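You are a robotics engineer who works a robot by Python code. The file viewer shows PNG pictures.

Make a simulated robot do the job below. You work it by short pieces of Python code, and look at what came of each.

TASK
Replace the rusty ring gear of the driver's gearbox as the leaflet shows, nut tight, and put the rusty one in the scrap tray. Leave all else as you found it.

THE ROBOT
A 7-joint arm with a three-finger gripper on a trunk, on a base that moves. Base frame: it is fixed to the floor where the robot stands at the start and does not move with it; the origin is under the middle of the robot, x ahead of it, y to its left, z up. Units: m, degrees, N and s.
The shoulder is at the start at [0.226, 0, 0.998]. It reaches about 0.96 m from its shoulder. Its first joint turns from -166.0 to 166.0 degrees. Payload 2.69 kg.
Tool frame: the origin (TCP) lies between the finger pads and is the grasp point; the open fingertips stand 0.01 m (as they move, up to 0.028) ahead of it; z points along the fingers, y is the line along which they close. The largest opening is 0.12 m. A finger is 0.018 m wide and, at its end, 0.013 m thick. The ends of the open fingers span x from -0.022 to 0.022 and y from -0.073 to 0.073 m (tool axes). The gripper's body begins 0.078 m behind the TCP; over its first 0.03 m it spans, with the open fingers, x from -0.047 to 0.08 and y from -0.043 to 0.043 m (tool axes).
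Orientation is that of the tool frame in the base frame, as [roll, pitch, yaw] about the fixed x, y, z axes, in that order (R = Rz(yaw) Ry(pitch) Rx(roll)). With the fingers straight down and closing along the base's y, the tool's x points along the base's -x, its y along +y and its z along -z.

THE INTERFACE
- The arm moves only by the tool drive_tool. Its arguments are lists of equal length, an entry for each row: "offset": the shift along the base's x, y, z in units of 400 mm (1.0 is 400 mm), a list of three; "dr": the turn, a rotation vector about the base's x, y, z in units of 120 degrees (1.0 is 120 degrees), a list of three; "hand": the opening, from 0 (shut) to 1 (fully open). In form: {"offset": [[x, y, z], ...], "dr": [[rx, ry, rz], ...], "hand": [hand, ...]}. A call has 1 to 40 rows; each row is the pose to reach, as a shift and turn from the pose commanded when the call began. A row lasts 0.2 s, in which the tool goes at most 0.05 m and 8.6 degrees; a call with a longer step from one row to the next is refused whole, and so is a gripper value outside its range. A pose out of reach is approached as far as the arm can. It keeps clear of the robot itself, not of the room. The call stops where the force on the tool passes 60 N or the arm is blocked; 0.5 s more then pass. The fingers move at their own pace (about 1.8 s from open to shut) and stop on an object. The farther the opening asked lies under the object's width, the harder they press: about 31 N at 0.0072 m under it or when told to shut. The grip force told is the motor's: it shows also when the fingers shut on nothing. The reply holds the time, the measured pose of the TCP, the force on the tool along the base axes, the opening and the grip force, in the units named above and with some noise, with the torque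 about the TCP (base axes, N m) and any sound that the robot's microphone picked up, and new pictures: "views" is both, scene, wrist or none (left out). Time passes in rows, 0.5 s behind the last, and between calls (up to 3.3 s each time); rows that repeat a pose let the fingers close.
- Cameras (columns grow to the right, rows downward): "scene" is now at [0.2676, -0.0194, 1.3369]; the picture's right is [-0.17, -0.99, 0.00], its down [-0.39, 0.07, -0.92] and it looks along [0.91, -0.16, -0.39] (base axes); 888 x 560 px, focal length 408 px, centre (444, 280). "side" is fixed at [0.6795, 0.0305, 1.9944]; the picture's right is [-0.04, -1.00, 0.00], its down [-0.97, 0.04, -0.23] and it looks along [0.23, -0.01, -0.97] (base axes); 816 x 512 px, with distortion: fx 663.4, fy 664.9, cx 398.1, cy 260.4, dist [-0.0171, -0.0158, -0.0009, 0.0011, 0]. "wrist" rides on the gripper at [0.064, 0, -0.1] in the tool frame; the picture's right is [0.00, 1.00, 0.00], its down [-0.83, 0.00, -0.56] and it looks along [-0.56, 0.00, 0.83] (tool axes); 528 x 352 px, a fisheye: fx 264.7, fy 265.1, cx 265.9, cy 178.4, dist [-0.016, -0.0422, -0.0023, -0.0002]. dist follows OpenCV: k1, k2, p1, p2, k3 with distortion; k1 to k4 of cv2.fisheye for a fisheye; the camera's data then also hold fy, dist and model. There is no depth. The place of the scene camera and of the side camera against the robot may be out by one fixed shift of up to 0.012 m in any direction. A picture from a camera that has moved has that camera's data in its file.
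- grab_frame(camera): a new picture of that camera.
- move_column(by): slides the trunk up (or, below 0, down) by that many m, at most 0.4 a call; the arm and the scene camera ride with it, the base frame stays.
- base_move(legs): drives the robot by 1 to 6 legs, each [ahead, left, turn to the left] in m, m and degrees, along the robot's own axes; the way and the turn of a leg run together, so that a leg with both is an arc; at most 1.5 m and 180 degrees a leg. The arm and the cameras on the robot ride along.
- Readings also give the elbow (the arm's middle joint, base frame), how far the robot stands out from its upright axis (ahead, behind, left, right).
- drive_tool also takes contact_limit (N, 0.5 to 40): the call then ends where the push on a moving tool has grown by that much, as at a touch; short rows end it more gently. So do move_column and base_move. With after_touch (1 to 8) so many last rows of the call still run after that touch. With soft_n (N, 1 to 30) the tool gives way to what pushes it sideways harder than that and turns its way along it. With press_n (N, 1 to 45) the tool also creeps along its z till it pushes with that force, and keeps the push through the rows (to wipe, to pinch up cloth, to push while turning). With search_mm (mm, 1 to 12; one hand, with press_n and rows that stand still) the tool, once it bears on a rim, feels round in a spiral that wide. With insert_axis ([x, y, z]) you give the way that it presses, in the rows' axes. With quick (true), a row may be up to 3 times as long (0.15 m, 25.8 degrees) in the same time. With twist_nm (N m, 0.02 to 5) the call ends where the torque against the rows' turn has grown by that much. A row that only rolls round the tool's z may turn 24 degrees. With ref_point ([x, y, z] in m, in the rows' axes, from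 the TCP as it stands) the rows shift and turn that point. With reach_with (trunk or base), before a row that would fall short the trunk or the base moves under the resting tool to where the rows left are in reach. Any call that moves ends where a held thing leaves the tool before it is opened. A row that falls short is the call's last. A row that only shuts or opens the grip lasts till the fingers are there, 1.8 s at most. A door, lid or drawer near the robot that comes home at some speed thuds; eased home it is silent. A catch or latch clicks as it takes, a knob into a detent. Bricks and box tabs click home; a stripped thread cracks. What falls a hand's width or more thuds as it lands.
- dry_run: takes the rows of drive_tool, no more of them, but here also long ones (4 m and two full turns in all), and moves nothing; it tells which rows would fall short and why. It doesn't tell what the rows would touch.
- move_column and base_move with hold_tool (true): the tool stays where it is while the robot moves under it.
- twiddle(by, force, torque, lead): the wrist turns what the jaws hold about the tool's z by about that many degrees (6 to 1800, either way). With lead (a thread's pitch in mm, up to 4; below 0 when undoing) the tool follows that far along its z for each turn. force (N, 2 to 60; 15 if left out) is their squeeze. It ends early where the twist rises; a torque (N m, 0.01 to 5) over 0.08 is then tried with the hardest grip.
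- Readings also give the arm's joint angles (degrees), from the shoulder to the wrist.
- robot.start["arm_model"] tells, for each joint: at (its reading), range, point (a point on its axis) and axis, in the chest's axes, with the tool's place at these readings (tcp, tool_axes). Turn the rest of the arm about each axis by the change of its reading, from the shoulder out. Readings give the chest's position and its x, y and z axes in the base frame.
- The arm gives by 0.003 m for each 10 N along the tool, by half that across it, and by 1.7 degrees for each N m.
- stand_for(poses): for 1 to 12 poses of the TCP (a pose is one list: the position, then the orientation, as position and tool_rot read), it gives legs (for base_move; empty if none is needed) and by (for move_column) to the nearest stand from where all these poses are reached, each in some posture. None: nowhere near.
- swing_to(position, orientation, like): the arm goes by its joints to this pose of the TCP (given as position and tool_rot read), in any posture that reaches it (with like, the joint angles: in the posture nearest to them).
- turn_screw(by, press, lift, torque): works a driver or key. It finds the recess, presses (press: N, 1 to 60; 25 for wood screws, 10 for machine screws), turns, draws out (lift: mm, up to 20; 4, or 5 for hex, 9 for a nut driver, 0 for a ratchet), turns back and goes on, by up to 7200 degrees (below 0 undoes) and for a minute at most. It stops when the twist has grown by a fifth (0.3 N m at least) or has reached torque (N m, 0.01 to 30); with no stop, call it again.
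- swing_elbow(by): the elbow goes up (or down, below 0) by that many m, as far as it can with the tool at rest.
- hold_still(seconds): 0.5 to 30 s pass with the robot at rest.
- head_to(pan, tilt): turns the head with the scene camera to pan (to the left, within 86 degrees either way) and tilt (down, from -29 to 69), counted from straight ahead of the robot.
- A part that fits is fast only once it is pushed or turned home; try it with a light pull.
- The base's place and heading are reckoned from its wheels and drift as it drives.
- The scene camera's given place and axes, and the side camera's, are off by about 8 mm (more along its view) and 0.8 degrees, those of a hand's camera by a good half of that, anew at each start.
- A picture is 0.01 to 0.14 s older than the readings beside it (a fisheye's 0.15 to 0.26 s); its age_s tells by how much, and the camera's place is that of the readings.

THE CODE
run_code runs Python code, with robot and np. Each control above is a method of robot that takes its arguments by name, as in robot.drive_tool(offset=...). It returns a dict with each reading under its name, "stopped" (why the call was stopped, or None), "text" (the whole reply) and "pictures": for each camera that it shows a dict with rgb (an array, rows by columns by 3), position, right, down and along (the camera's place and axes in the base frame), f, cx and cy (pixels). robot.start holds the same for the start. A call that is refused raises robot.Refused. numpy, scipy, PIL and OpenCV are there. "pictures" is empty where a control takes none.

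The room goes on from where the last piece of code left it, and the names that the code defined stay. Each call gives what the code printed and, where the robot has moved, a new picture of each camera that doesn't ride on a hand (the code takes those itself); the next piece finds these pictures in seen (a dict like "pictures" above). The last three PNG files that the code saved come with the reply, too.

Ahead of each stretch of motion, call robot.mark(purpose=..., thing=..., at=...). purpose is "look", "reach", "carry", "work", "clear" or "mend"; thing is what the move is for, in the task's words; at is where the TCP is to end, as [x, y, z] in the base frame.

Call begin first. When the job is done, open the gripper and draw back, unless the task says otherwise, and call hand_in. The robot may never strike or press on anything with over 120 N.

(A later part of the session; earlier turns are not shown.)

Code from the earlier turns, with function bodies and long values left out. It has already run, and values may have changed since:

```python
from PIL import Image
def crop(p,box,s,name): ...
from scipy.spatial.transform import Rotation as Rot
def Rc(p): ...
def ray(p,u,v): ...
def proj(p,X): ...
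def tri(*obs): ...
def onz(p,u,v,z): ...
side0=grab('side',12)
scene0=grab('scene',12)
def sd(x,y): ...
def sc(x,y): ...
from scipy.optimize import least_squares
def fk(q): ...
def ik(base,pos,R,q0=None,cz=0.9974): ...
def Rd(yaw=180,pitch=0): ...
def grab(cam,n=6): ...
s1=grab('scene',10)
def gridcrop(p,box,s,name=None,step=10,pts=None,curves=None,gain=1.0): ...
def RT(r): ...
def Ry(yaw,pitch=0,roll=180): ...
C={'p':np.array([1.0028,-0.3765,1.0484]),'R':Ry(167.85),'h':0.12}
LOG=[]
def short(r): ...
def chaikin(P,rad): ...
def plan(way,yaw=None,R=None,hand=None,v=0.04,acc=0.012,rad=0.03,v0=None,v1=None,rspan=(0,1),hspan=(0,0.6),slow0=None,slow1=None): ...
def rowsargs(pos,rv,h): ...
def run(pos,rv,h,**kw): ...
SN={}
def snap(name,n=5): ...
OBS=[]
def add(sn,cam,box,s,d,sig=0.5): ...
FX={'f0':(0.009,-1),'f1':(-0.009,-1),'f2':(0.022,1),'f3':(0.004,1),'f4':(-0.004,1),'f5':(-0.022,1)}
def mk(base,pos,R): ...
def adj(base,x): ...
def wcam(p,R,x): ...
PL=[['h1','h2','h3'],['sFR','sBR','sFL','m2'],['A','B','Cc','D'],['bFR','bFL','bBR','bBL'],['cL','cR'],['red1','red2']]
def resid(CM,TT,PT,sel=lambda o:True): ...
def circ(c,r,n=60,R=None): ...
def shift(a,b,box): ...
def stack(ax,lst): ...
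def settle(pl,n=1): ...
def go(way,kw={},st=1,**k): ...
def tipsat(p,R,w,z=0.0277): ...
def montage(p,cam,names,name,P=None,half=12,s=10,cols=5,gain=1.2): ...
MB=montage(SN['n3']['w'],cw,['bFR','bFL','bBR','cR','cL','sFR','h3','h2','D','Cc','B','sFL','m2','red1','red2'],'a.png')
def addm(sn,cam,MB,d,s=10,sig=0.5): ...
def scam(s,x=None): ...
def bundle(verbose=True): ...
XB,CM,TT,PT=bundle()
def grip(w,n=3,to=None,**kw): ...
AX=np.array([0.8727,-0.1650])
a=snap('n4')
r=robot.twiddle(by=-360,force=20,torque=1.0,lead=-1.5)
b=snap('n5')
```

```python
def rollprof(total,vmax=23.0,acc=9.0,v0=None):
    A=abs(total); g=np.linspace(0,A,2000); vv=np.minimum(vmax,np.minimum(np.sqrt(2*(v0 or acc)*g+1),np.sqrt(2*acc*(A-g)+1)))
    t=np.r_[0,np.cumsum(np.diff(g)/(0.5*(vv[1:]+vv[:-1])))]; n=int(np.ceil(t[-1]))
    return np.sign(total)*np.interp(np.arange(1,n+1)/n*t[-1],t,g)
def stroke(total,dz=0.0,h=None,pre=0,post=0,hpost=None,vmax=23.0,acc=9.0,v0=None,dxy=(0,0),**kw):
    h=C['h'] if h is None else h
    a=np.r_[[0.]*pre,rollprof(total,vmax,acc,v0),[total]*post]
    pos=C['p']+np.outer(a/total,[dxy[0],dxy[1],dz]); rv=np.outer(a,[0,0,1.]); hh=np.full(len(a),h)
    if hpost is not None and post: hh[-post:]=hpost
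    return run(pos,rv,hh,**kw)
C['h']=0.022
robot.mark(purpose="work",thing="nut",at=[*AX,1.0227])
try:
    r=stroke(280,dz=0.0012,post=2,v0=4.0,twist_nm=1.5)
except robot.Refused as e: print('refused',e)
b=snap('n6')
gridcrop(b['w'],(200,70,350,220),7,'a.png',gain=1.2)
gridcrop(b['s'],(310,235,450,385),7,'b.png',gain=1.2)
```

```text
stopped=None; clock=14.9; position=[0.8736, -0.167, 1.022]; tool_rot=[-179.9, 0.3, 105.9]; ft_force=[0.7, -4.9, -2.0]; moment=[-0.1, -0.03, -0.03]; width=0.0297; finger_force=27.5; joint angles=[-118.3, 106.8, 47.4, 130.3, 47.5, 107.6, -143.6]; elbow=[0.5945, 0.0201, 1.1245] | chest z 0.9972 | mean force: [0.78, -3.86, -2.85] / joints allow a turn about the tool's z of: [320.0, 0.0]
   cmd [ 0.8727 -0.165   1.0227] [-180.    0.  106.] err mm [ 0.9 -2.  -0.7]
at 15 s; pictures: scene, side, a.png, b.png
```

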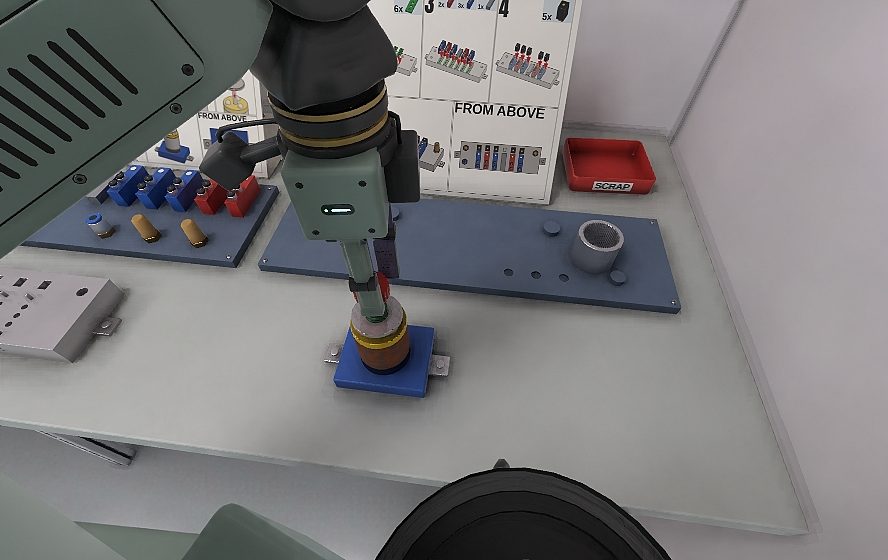

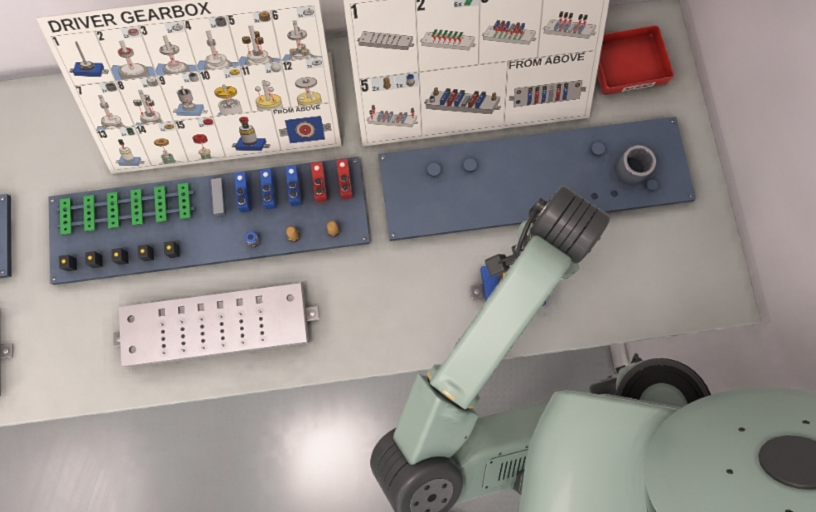

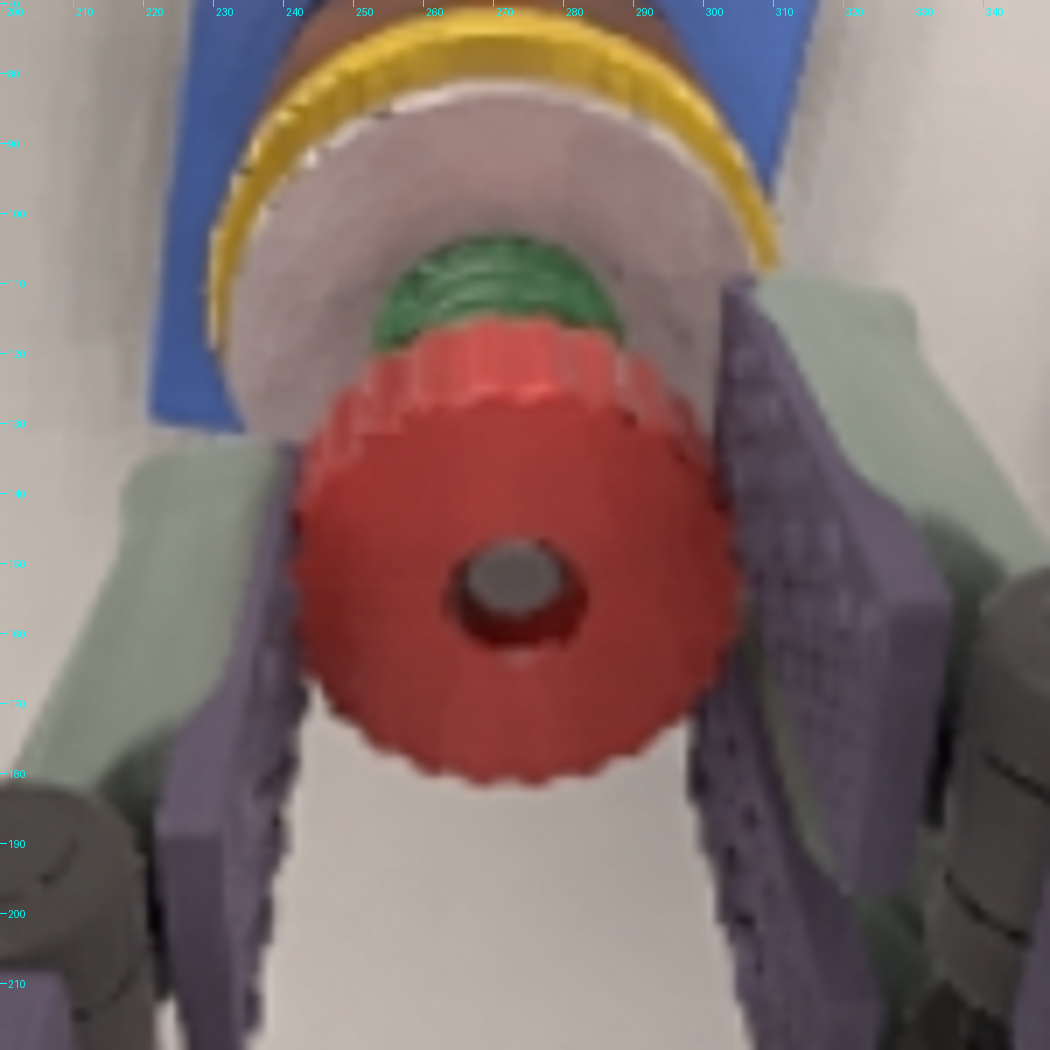

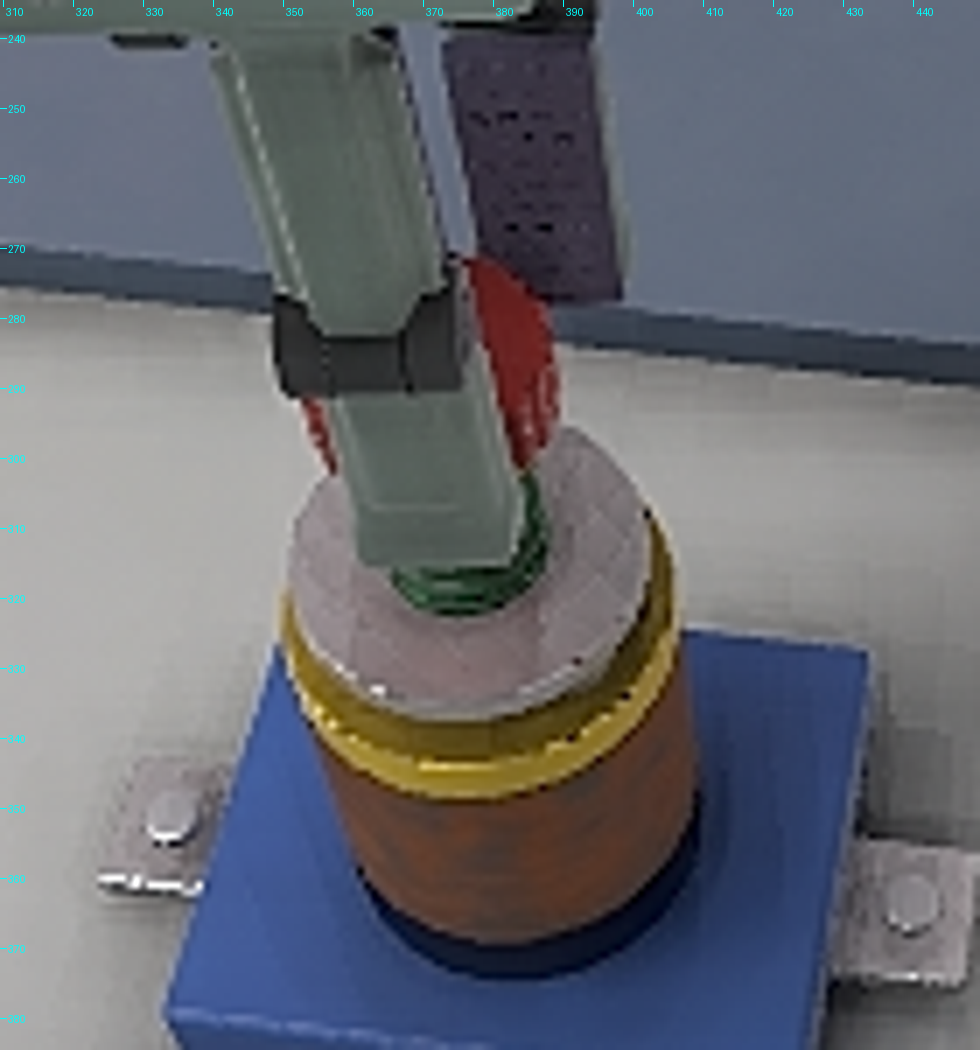

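```python
robot.mark(purpose="work",thing="nut",at=[*AX,1.0225])
r=stroke(-280,dz=-0.0002,h=0.041,pre=2,post=1)
b=snap('n7')
def cams(a): return wcam(a['p'],a['R'],XB[:6]),scam(a['s'])
cw,cs=cams(b)
N=PT['nut']
cc=[circ(N,0.016),circ(N,0.0042,20)]
def side_by_side(ims,name):
    M=Image.new('RGB',(sum(i.width for i in ims),max(i.height for i in ims))); x=0
    for i in ims: M.paste(i,(x,0)); x+=i.width
    M.save(name)
side_by_side([gridcrop(SN[k]['w'],(235,100,315,195),9,gain=1.3,curves=[proj(cams(SN[k])[0],c) for c in cc]) for k in('n3','n7')],'a.png')
side_by_side([gridcrop(SN[k]['s'],(345,265,405,345),11,gain=1.3,curves=[proj(cams(SN[k])[1],c) for c in cc]) for k in('n3','n7')],'b.png')
print('scene: nut',shift(SN['n3']['s'],b['s'],(360,277,384,300)),'plate',shift(SN['n3']['s'],b['s'],(355,325,400,372)))
print('wrist: shaft',shift(SN['n3']['w'],b['w'],(268,148,281,159)),'nut far edge',shift(SN['n3']['w'],b['w'],(250,168,298,190)),'plate',shift(SN['n3']['w'],b['w'],(240,70,305,100)))
```

```text
stopped=None; clock=19.6; position=[0.8732, -0.1659, 1.0221]; tool_rot=[-179.8, 0.0, -174.0]; ft_force=[-0.1, -0.2, 0.0]; moment=[-0.03, -0.03, -0.05]; width=0.0408; finger_force=0.0; joint angles=[-118.9, 107.3, 47.6, 130.4, 47.5, 107.3, 136.9]; elbow=[0.5893, 0.0194, 1.1287] | chest z 0.9993 | joints allow a turn about the tool's z of: [40.0, 0.0]
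   cmd [ 0.8727 -0.165   1.0225] [ 180.    0. -174.] err mm [ 0.5 -0.9 -0.4]
scene: nut (array([-0.09, -1.16], dtype=float32), 0.7847) plate (array([-0.21, -0.78], dtype=float32), 0.9798)
Traceback (most recent call last):
  File "code21", line 16, in <module>
    print('wrist: shaft',shift(SN['n3']['w'],b['w'],(268,148,281,159)),'nut far edge',shift(SN['n3']['w'],b['w'],(250,168,298,190)),'plate',shift(SN['n3']['w'],b['w'],(240,70,305,100)))
                         ~~~~~^^^^^^^^^^^^^^^^^^^^^^^^^^^^^^^^^^^^^^^^
  File "code13", line 6, in shift
    W=np.eye(2,3,dtype=np.float32); cc,W=cv2.findTransformECC(A,B,W,cv2.MOTION_TRANSLATION,(3,100,1e-6),None,3); return W[:,2].round(2),round(cc,4)
                                         ~~~~~~~~~~~~~~~~~~~~^^^^^^^^^^^^^^^^^^^^^^^^^^^^^^^^^^^^^^^^^^^^^^^^^^
cv2.error: OpenCV(4.12.0) /io/opencv/modules/video/src/ecc.cpp:589: error: (-7:Iterations do not converge) The algorithm stopped before its convergence. The correlation is going to be minimized. Images may be uncorrelated or non-overlapped in function 'findTransformECC'
at 20 s; pictures: scene, side, a.png, b.png
```

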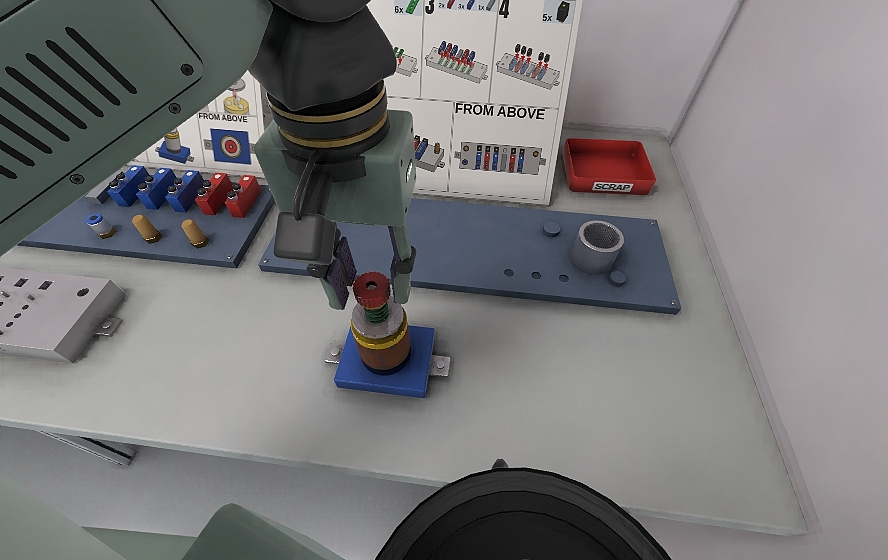

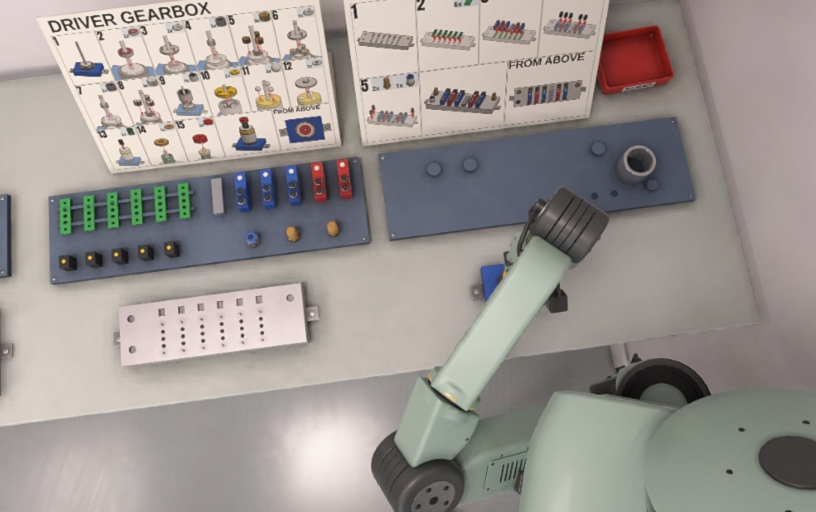

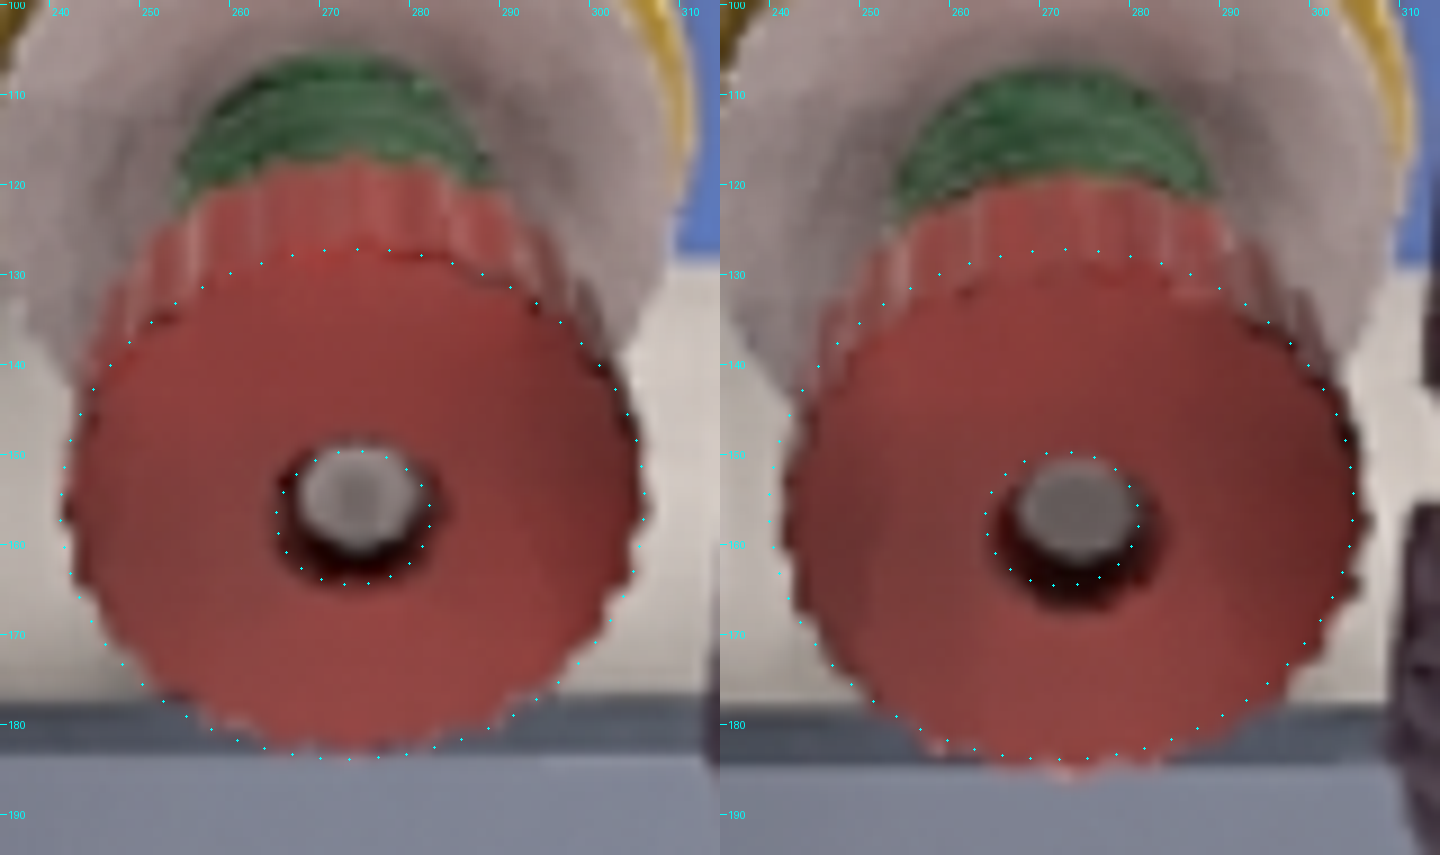

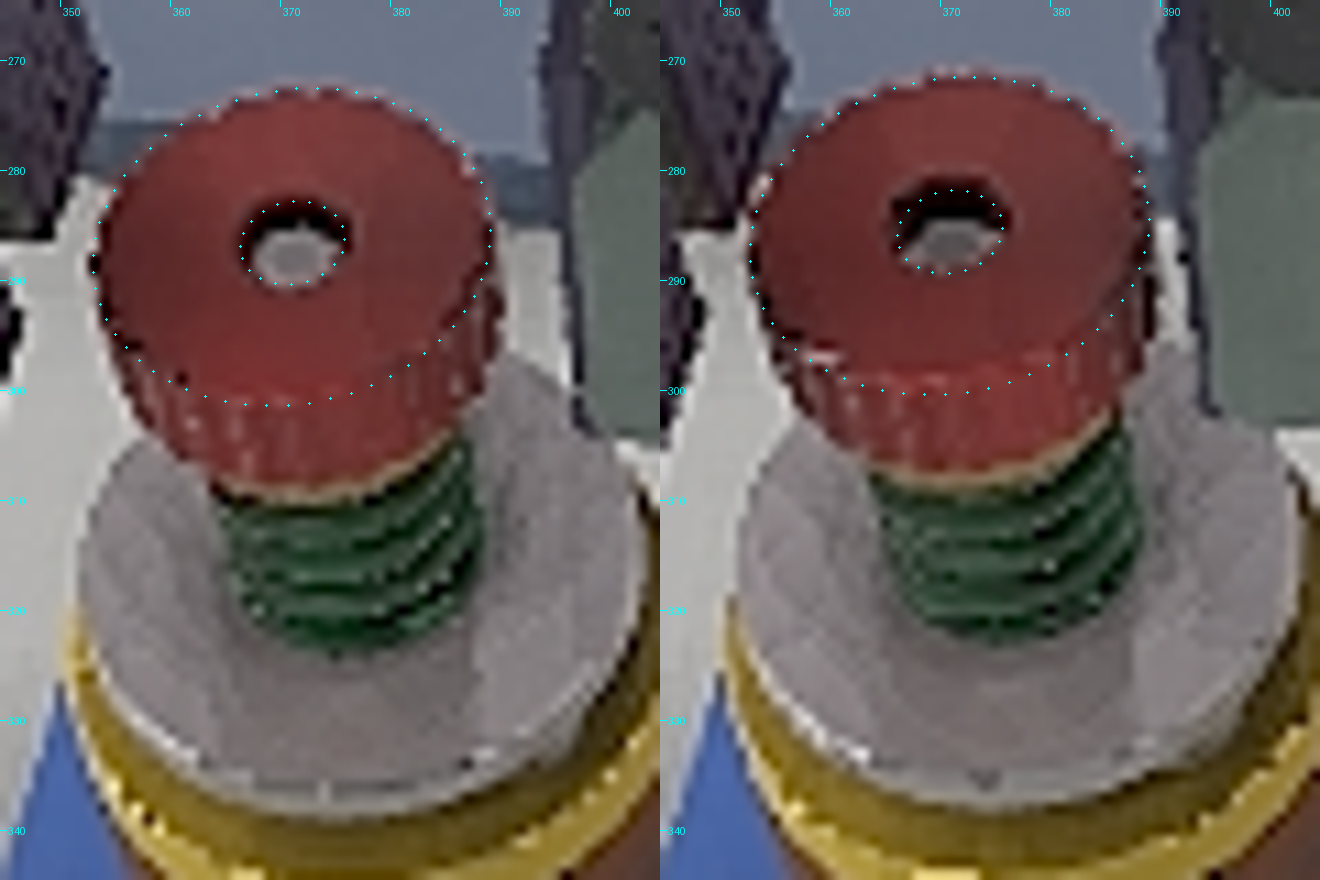

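```python
PITCH=0.00125; turned=280.0
def mf(r): return np.array(r.get('mean force',r['ft_force']))
robot.mark(purpose="work",thing="nut",at=[*AX,1.026])
def undo_stroke(ang):
    global turned
    r=stroke(ang,dz=PITCH*ang/360+0.001,h=0.025,pre=1,post=3); turned+=ang
    return r
def back_stroke(ang): return stroke(-ang,dz=-0.001,h=0.041,pre=1,post=0)
r=undo_stroke(295); ims=[]
for i in range(2):
    a=snap(f'u{i}',3); ims.append(gridcrop(a['w'],(235,100,315,195),6,gain=1.3))
    if mf(r)[2]>-1.5: print('light: may be off'); break
    back_stroke(315); r=undo_stroke(315)
a=snap('u2',3); ims.append(gridcrop(a['w'],(235,100,315,195),6,gain=1.3))
side_by_side(ims,'a.png'); gridcrop(a['s'],(335,255,415,345),10,'b.png',gain=1.3); print(turned)
```

```text
stopped=None; clock=24.2; position=[0.8734, -0.1658, 1.0235]; tool_rot=[-179.7, 0.1, 120.9]; ft_force=[0.6, -2.9, -3.1]; moment=[0.0, -0.06, -0.01]; width=0.0301; finger_force=17.3; joint angles=[-119.1, 107.5, 47.6, 130.1, 47.1, 107.2, -157.9]; elbow=[0.5845, 0.0159, 1.1321] | chest z 0.999 | mean force: [0.69, -3.62, -2.49] / joints allow a turn about the tool's z of: [330.0, 0.0]
   cmd [ 0.8727 -0.165   1.0245] [180.   0. 121.] err mm [ 0.7 -0.8 -1. ]
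stopped=None; clock=28.9; position=[0.8725, -0.1659, 1.0225]; tool_rot=[-179.7, 0.0, 165.8]; ft_force=[0.3, 0.0, 0.7]; moment=[-0.03, -0.04, 0.03]; width=0.0414; finger_force=0.0; joint angles=[-115.8, 104.1, 46.4, 130.1, 48.3, 110.7, 154.1]; elbow=[0.6061, 0.0283, 1.1084] | chest z 0.9972 | joints allow a turn about the tool's z of: [20.0, -10.0]
   cmd [ 0.8727 -0.165   1.0235] [180.   0. 166.] err mm [-0.2 -0.9 -1. ]
stopped=None; clock=33.8; position=[0.8727, -0.1656, 1.0242]; tool_rot=[-179.8, 0.2, 120.8]; ft_force=[2.4, -6.0, -3.5]; moment=[-0.13, -0.08, 0.0]; width=0.03; finger_force=18.1; joint angles=[-119.2, 107.9, 47.6, 130.0, 47.0, 107.0, -157.6]; elbow=[0.5861, 0.014, 1.1296] | chest z 0.9971 | mean force: [2.33, -5.83, -3.47] / joints allow a turn about the tool's z of: [330.0, 0.0]
   cmd [ 0.8727 -0.165   1.0256] [-180.    0.  121.] err mm [ 0.  -0.6 -1.4]
stopped=None; clock=38.5; position=[0.8722, -0.1654, 1.0246]; tool_rot=[-179.7, -0.2, 165.5]; ft_force=[0.2, -0.1, 0.5]; moment=[0.02, 0.01, -0.07]; width=0.0415; finger_force=0.0; joint angles=[-115.5, 104.2, 46.2, 130.0, 48.2, 110.9, 154.0]; elbow=[0.6053, 0.024, 1.1086] | chest z 0.9974 | joints allow a turn about the tool's z of: [20.0, -10.0]
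   cmd [ 0.8727 -0.165   1.0246] [180.   0. 166.] err mm [-0.5 -0.4 -0. ]
stopped=None; clock=43.2; position=[0.8727, -0.1662, 1.0268]; tool_rot=[-179.8, -0.1, 120.8]; ft_force=[0.2, -1.4, -3.2]; moment=[-0.03, 0.0, 0.01]; width=0.0296; finger_force=16.4; joint angles=[-119.4, 108.6, 47.4, 129.5, 46.7, 107.3, -157.1]; elbow=[0.5871, 0.0152, 1.1329] | chest z 0.9956 | mean force: [-0.24, -0.18, -3.34] / joints allow a turn about the tool's z of: [330.0, 0.0]
   cmd [ 0.8727 -0.165   1.0267] [180.   0. 121.] err mm [ 0.  -1.2  0.1]
1205.0
at 43 s; pictures: scene, side, a.png, b.png
```

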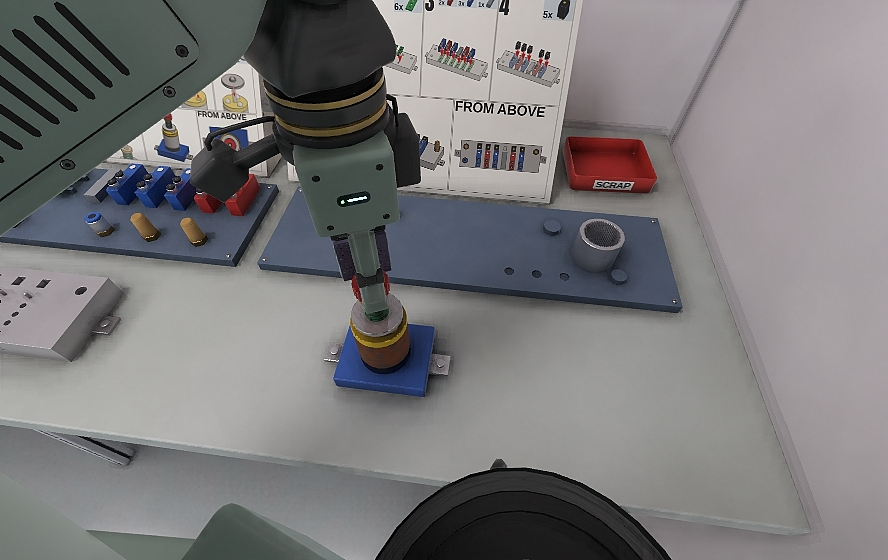

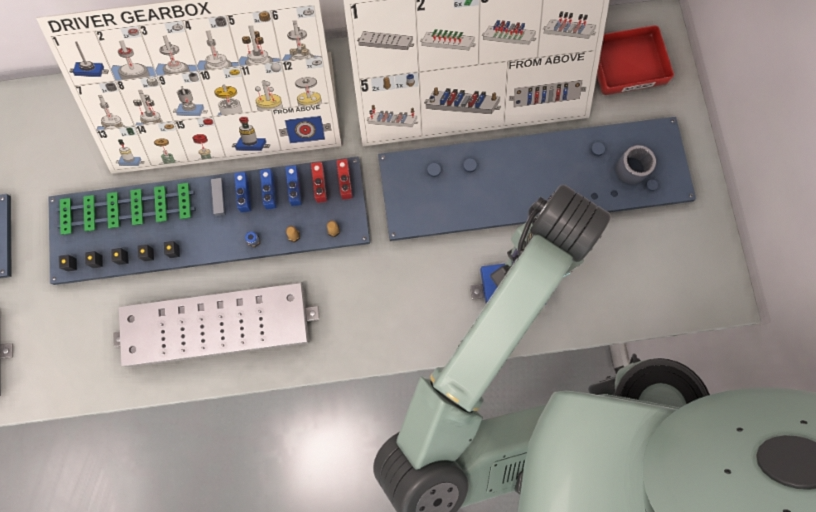

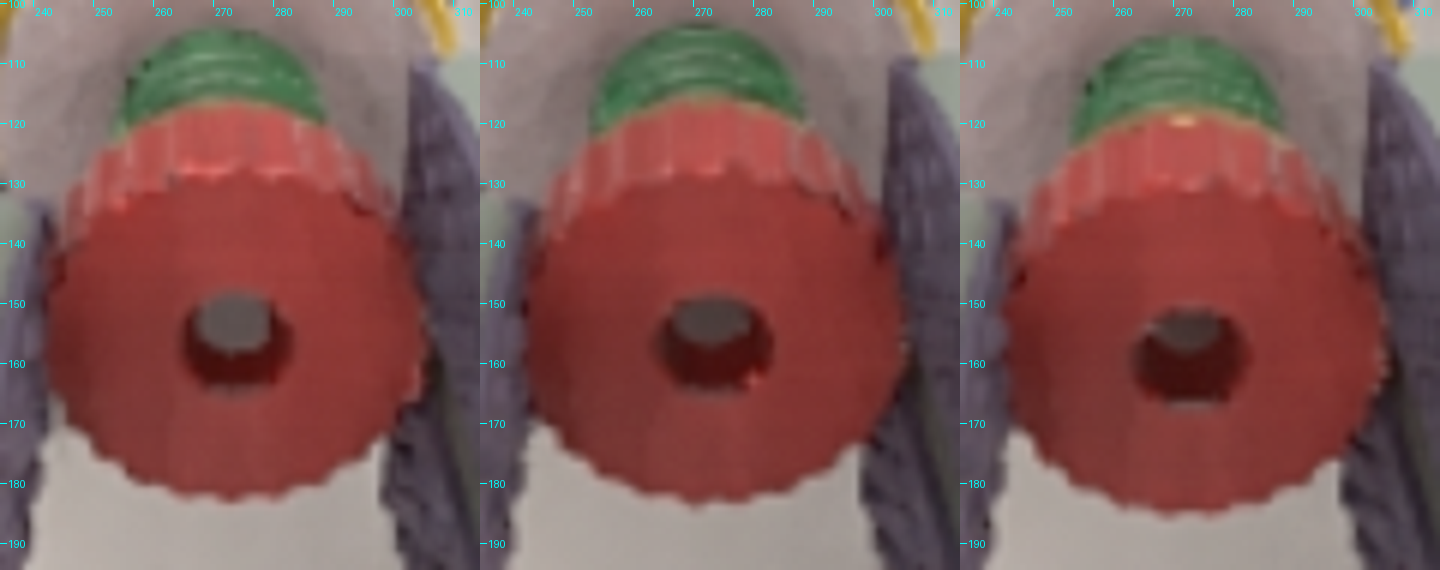

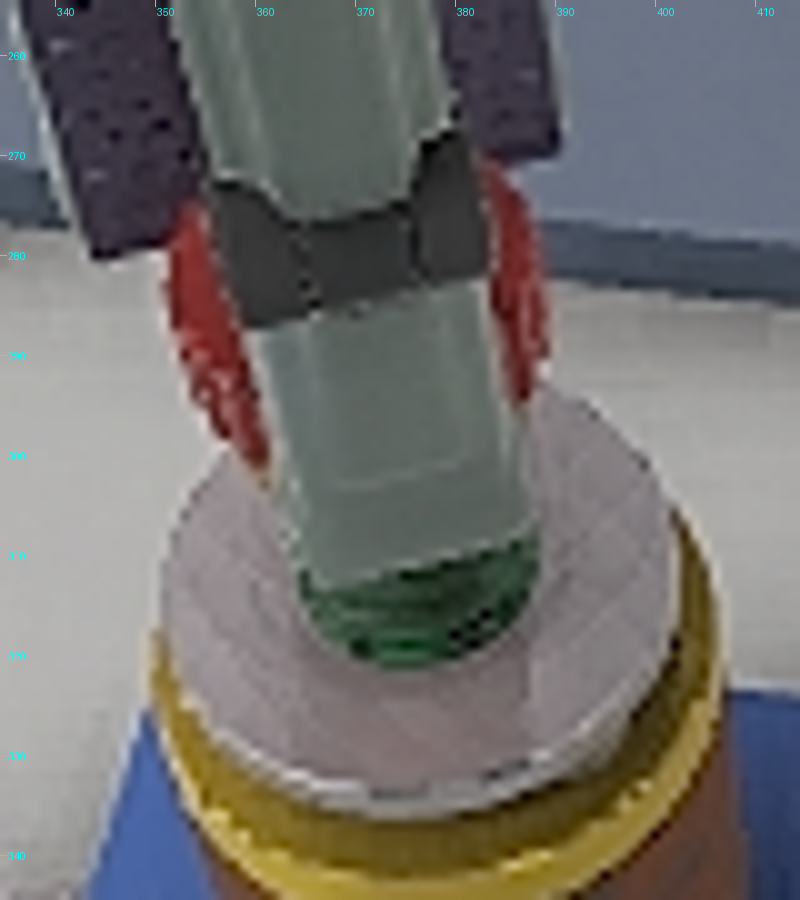

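```python
ims=[]
robot.mark(purpose="work",thing="nut",at=[*AX,1.031])
for i in range(3,8):
    back_stroke(315); r=undo_stroke(315)
    a=snap(f'u{i}',3); ims.append(gridcrop(a['w'],(235,100,315,195),4,gain=1.3))
    if mf(r)[2]>-1.6: print('light: may be off'); break
side_by_side(ims,'a.png'); gridcrop(a['w'],(200,70,350,220),7,'b.png',gain=1.3); print(turned)
```

```text
stopped=None; clock=47.4; position=[0.8722, -0.1664, 1.0269]; tool_rot=[-179.7, 0.0, 165.8]; ft_force=[0.4, -0.1, -0.4]; moment=[0.01, -0.01, 0.02]; width=0.041; finger_force=0.1; joint angles=[-115.5, 103.9, 45.9, 129.9, 48.2, 111.2, 153.6]; elbow=[0.6055, 0.0246, 1.1079] | chest z 0.9979 | joints allow a turn about the tool's z of: [20.0, -10.0]
   cmd [ 0.8727 -0.165   1.0257] [180.   0. 166.] err mm [-0.5 -1.4  1.2]
stopped=None; clock=52.1; position=[0.8721, -0.165, 1.0268]; tool_rot=[-179.8, 0.0, 121.4]; ft_force=[-0.5, 2.7, 0.3]; moment=[0.07, 0.03, -0.01]; width=0.0296; finger_force=17.8; joint angles=[-119.2, 108.4, 47.2, 129.4, 46.6, 107.4, -157.9]; elbow=[0.5893, 0.0123, 1.1321] | chest z 0.9963 | mean force: [-0.21, 3.29, 0.15] / joints allow a turn about the tool's z of: [330.0, 0.0]
   cmd [ 0.8727 -0.165   1.0278] [-180.    0.  121.] err mm [-0.6  0.  -1. ]
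light: may be off
1520.0
at 52 s; pictures: scene, side, a.png, b.png
```

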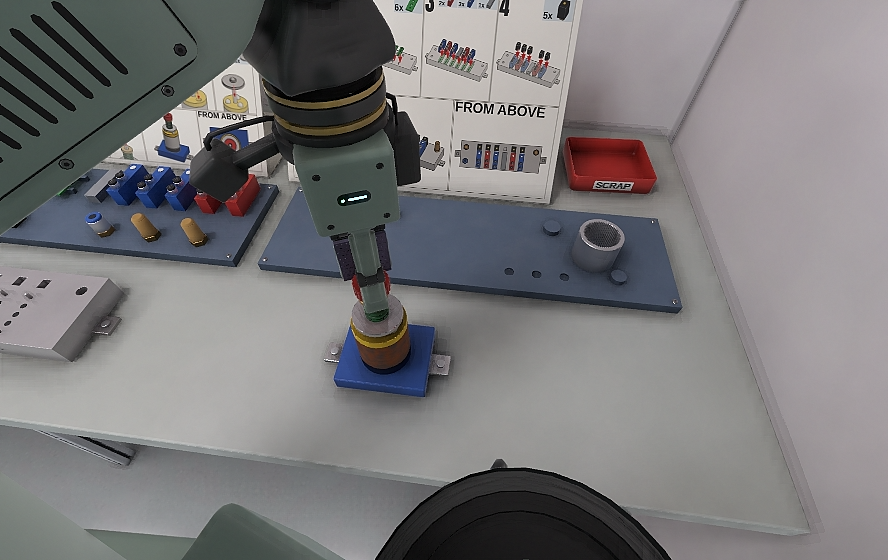

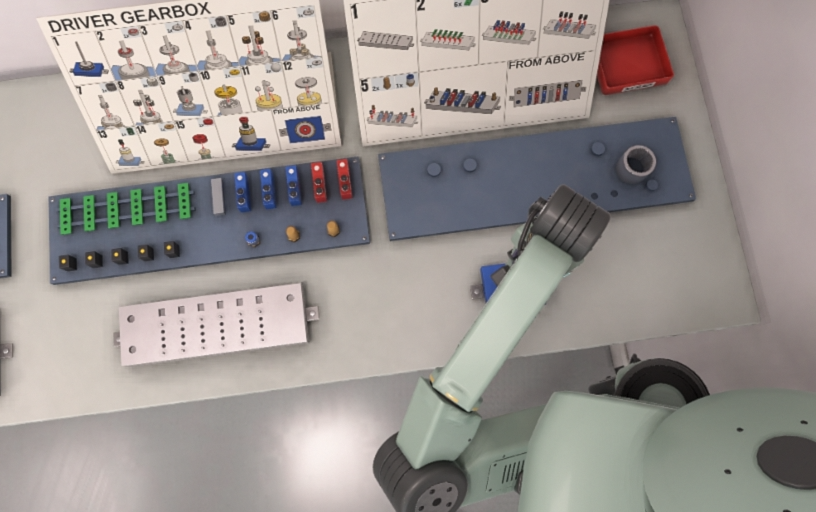

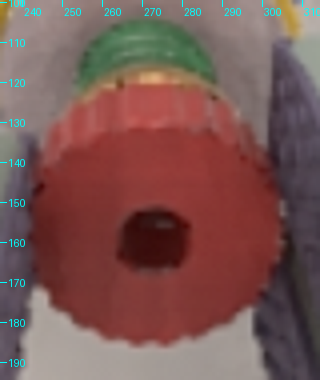

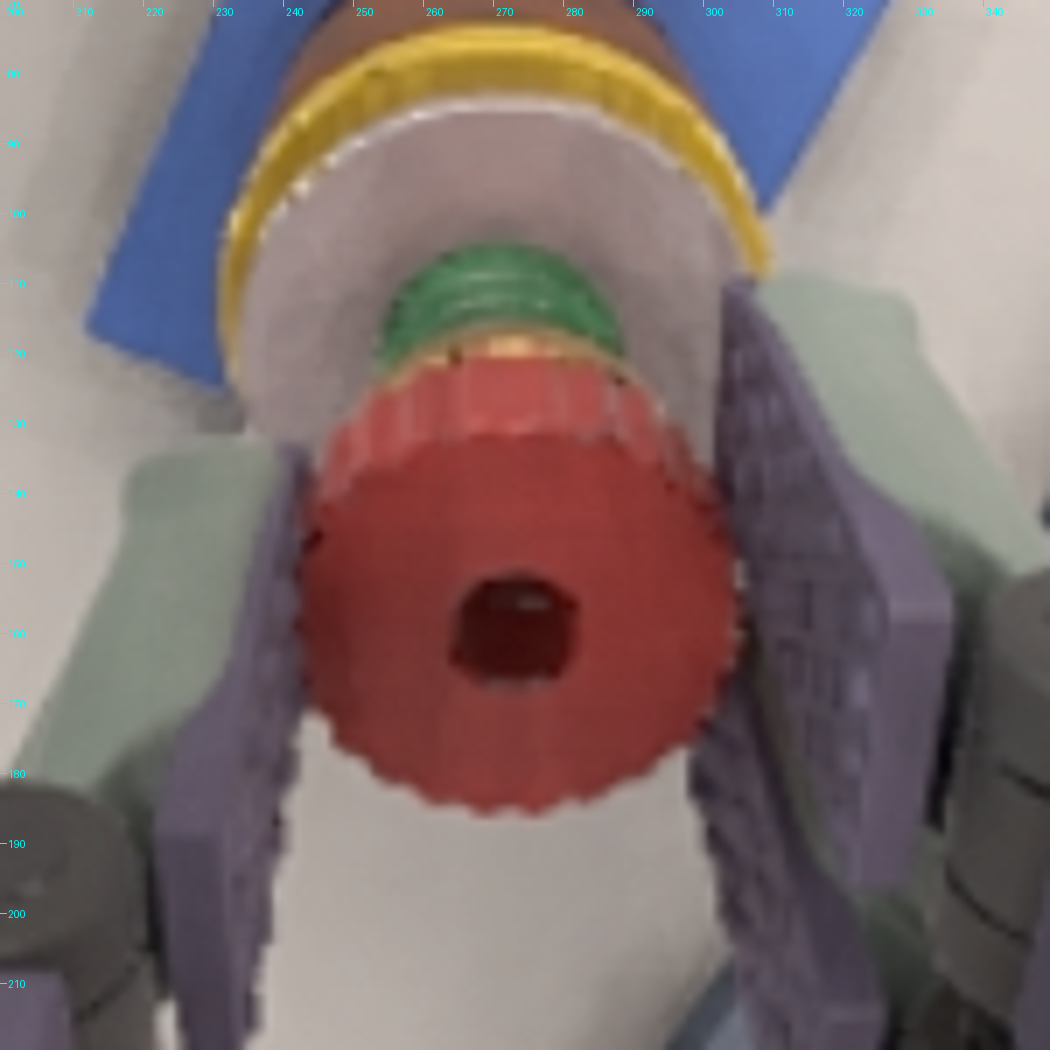

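```python
def line(to,step=0.002,h=None,st=0,**kw):
    to=np.array(to,float); n=max(1,int(np.ceil(np.linalg.norm(to-C['p'])/step)))
    pos=C['p']+np.outer(np.arange(1,n+1)/n,to-C['p']); pl=(pos,np.zeros((n,3)),np.full(n,C['h'] if h is None else h))
    return run(*(settle(pl,st) if st else pl),**kw)
NUTP=np.array([1.018,-0.200])
robot.mark(purpose="carry",thing="nut",at=[*NUTP,0.902])
r=line(C['p']+[0,0,0.009],step=0.003,contact_limit=8)
assert not r['stopped']
pos,rv,h=plan([[*AX,1.055],[*NUTP,1.03],[*NUTP,0.911]],v=0.026,acc=0.008,rad=0.05,slow1=(0.004,0.005))
n=len(pos); u=np.clip(np.arange(1,n+1)/(n-2),0,1); w=0.7*u+0.3*u*u*(3-2*u); rv=np.outer(-295*w,[0,0,1.]); print(n,np.abs(np.diff(rv[:,2])).max())
try:
    r=run(*settle((pos,rv,h)))
    a=snap('nutp'); crop(a['w'],(0,0,528,352),2.5,'a.png')
except robot.Refused as e: print('refused',e)
```

```text
stopped=None; clock=53.1; position=[0.8731, -0.1659, 1.0363]; tool_rot=[-179.7, 0.2, 121.0]; ft_force=[0.0, 0.6, 0.4]; moment=[-0.01, 0.01, 0.01]; width=0.0296; finger_force=18.1; joint angles=[-119.0, 109.2, 46.3, 128.1, 45.6, 108.1, -157.4]; elbow=[0.59, 0.0084, 1.1382] | chest z 0.9963 | joints allow a turn about the tool's z of: [330.0, 0.0]
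   cmd [ 0.8727 -0.165   1.0368] [180.   0. 121.] err mm [ 0.4 -0.9 -0.5]
14 28.1684027777778
refused row 1 steps farther than a row can; nothing moved
at 53 s; pictures: scene, side
```

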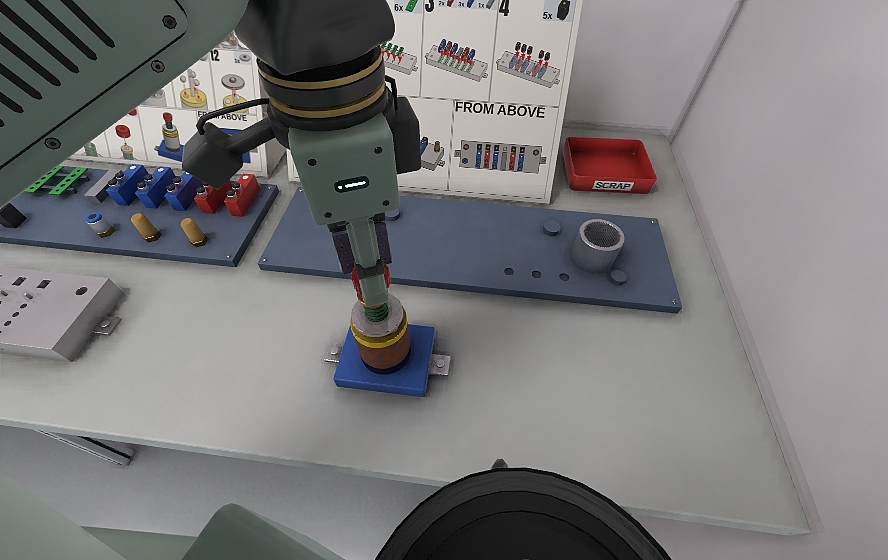

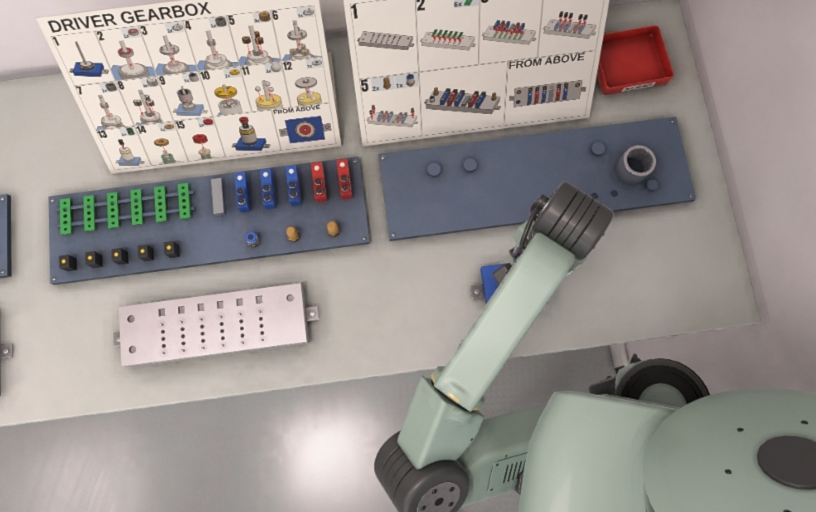

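```python
def plan(way,dyaw=0.0,R=None,hand=None,v=0.04,acc=0.012,rad=0.03,rspan=(0,1),hspan=(0,0.6),slow0=None,slow1=None):
    P=chaikin([C['p']]+[np.array(w,float) for w in way],rad)
    s=np.r_[0,np.cumsum(np.linalg.norm(np.diff(P,axis=0),axis=1))]; L=s[-1]
    g=np.linspace(0,L,2000); vv=np.minimum(v,np.minimum(np.sqrt(2*acc*g+1e-6),np.sqrt(2*acc*(L-g)+1e-6)))
    if slow0: vv=np.minimum(vv,np.sqrt(slow0[1]**2+2*acc*np.maximum(g-slow0[0],0)))
    if slow1: vv=np.minimum(vv,np.sqrt(slow1[1]**2+2*acc*np.maximum(L-g-slow1[0],0)))
    t=np.r_[0,np.cumsum(np.diff(g)/(0.5*(vv[1:]+vv[:-1])))]
    rv=np.array([0,0,float(dyaw)]) if R is None else (R*C['R'].inv()).as_rotvec(degrees=True)
    n=max(int(np.ceil(t[-1])),1,int(np.ceil(np.linalg.norm(rv)*1.1/8.5/(rspan[1]-rspan[0]))))
    u=np.arange(1,n+1)/n; si=np.interp(u*t[-1],t,g)
    pos=np.stack([np.interp(si,s,P[:,k]) for k in range(3)],1)
    w=np.clip((u-rspan[0])/(rspan[1]-rspan[0]),0,1); w=0.8*w+0.2*w*w*(3-2*w)
    h=C['h'] if hand is None else hand
    hw=np.clip((u-hspan[0])/(hspan[1]-hspan[0]),0,1)
    return pos,w[:,None]*rv,C['h']+(h-C['h'])*hw
robot.mark(purpose="carry",thing="nut",at=[*NUTP,0.902])
r=go([[*AX,1.055],[*NUTP,1.03],[*NUTP,0.910]],dyaw=-145,rad=0.05,acc=0.008,slow1=(0.004,0.005),rspan=(0,0.93))
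a=snap('nutp'); crop(a['w'],(0,0,528,352),2.5,'a.png')
cw,cs=cams(a)
gridcrop(a['s'],(370,190,490,300),8,'b.png',gain=1.2,curves=[proj(cs,circ([*NUTP,0.8722],0.016))])
```

```text
stopped=None; clock=57.8; position=[1.0179, -0.2008, 0.9101]; tool_rot=[-179.9, 0.0, -24.3]; ft_force=[-0.1, 0.1, 0.8]; moment=[0.0, -0.02, -0.01]; width=0.0296; finger_force=17.9; joint angles=[-93.3, 101.1, 71.1, 123.5, 70.3, 99.2, -21.4]; elbow=[0.747, 0.028, 1.0772] | chest z 0.9964 | joints allow a turn about the tool's z of: [190.0, -70.0]
   cmd [ 1.018 -0.2    0.91 ] [-180.    0.  -24.] err mm [-0.1 -0.8  0.1]
at 58 s; pictures: scene, side, a.png, b.png
```

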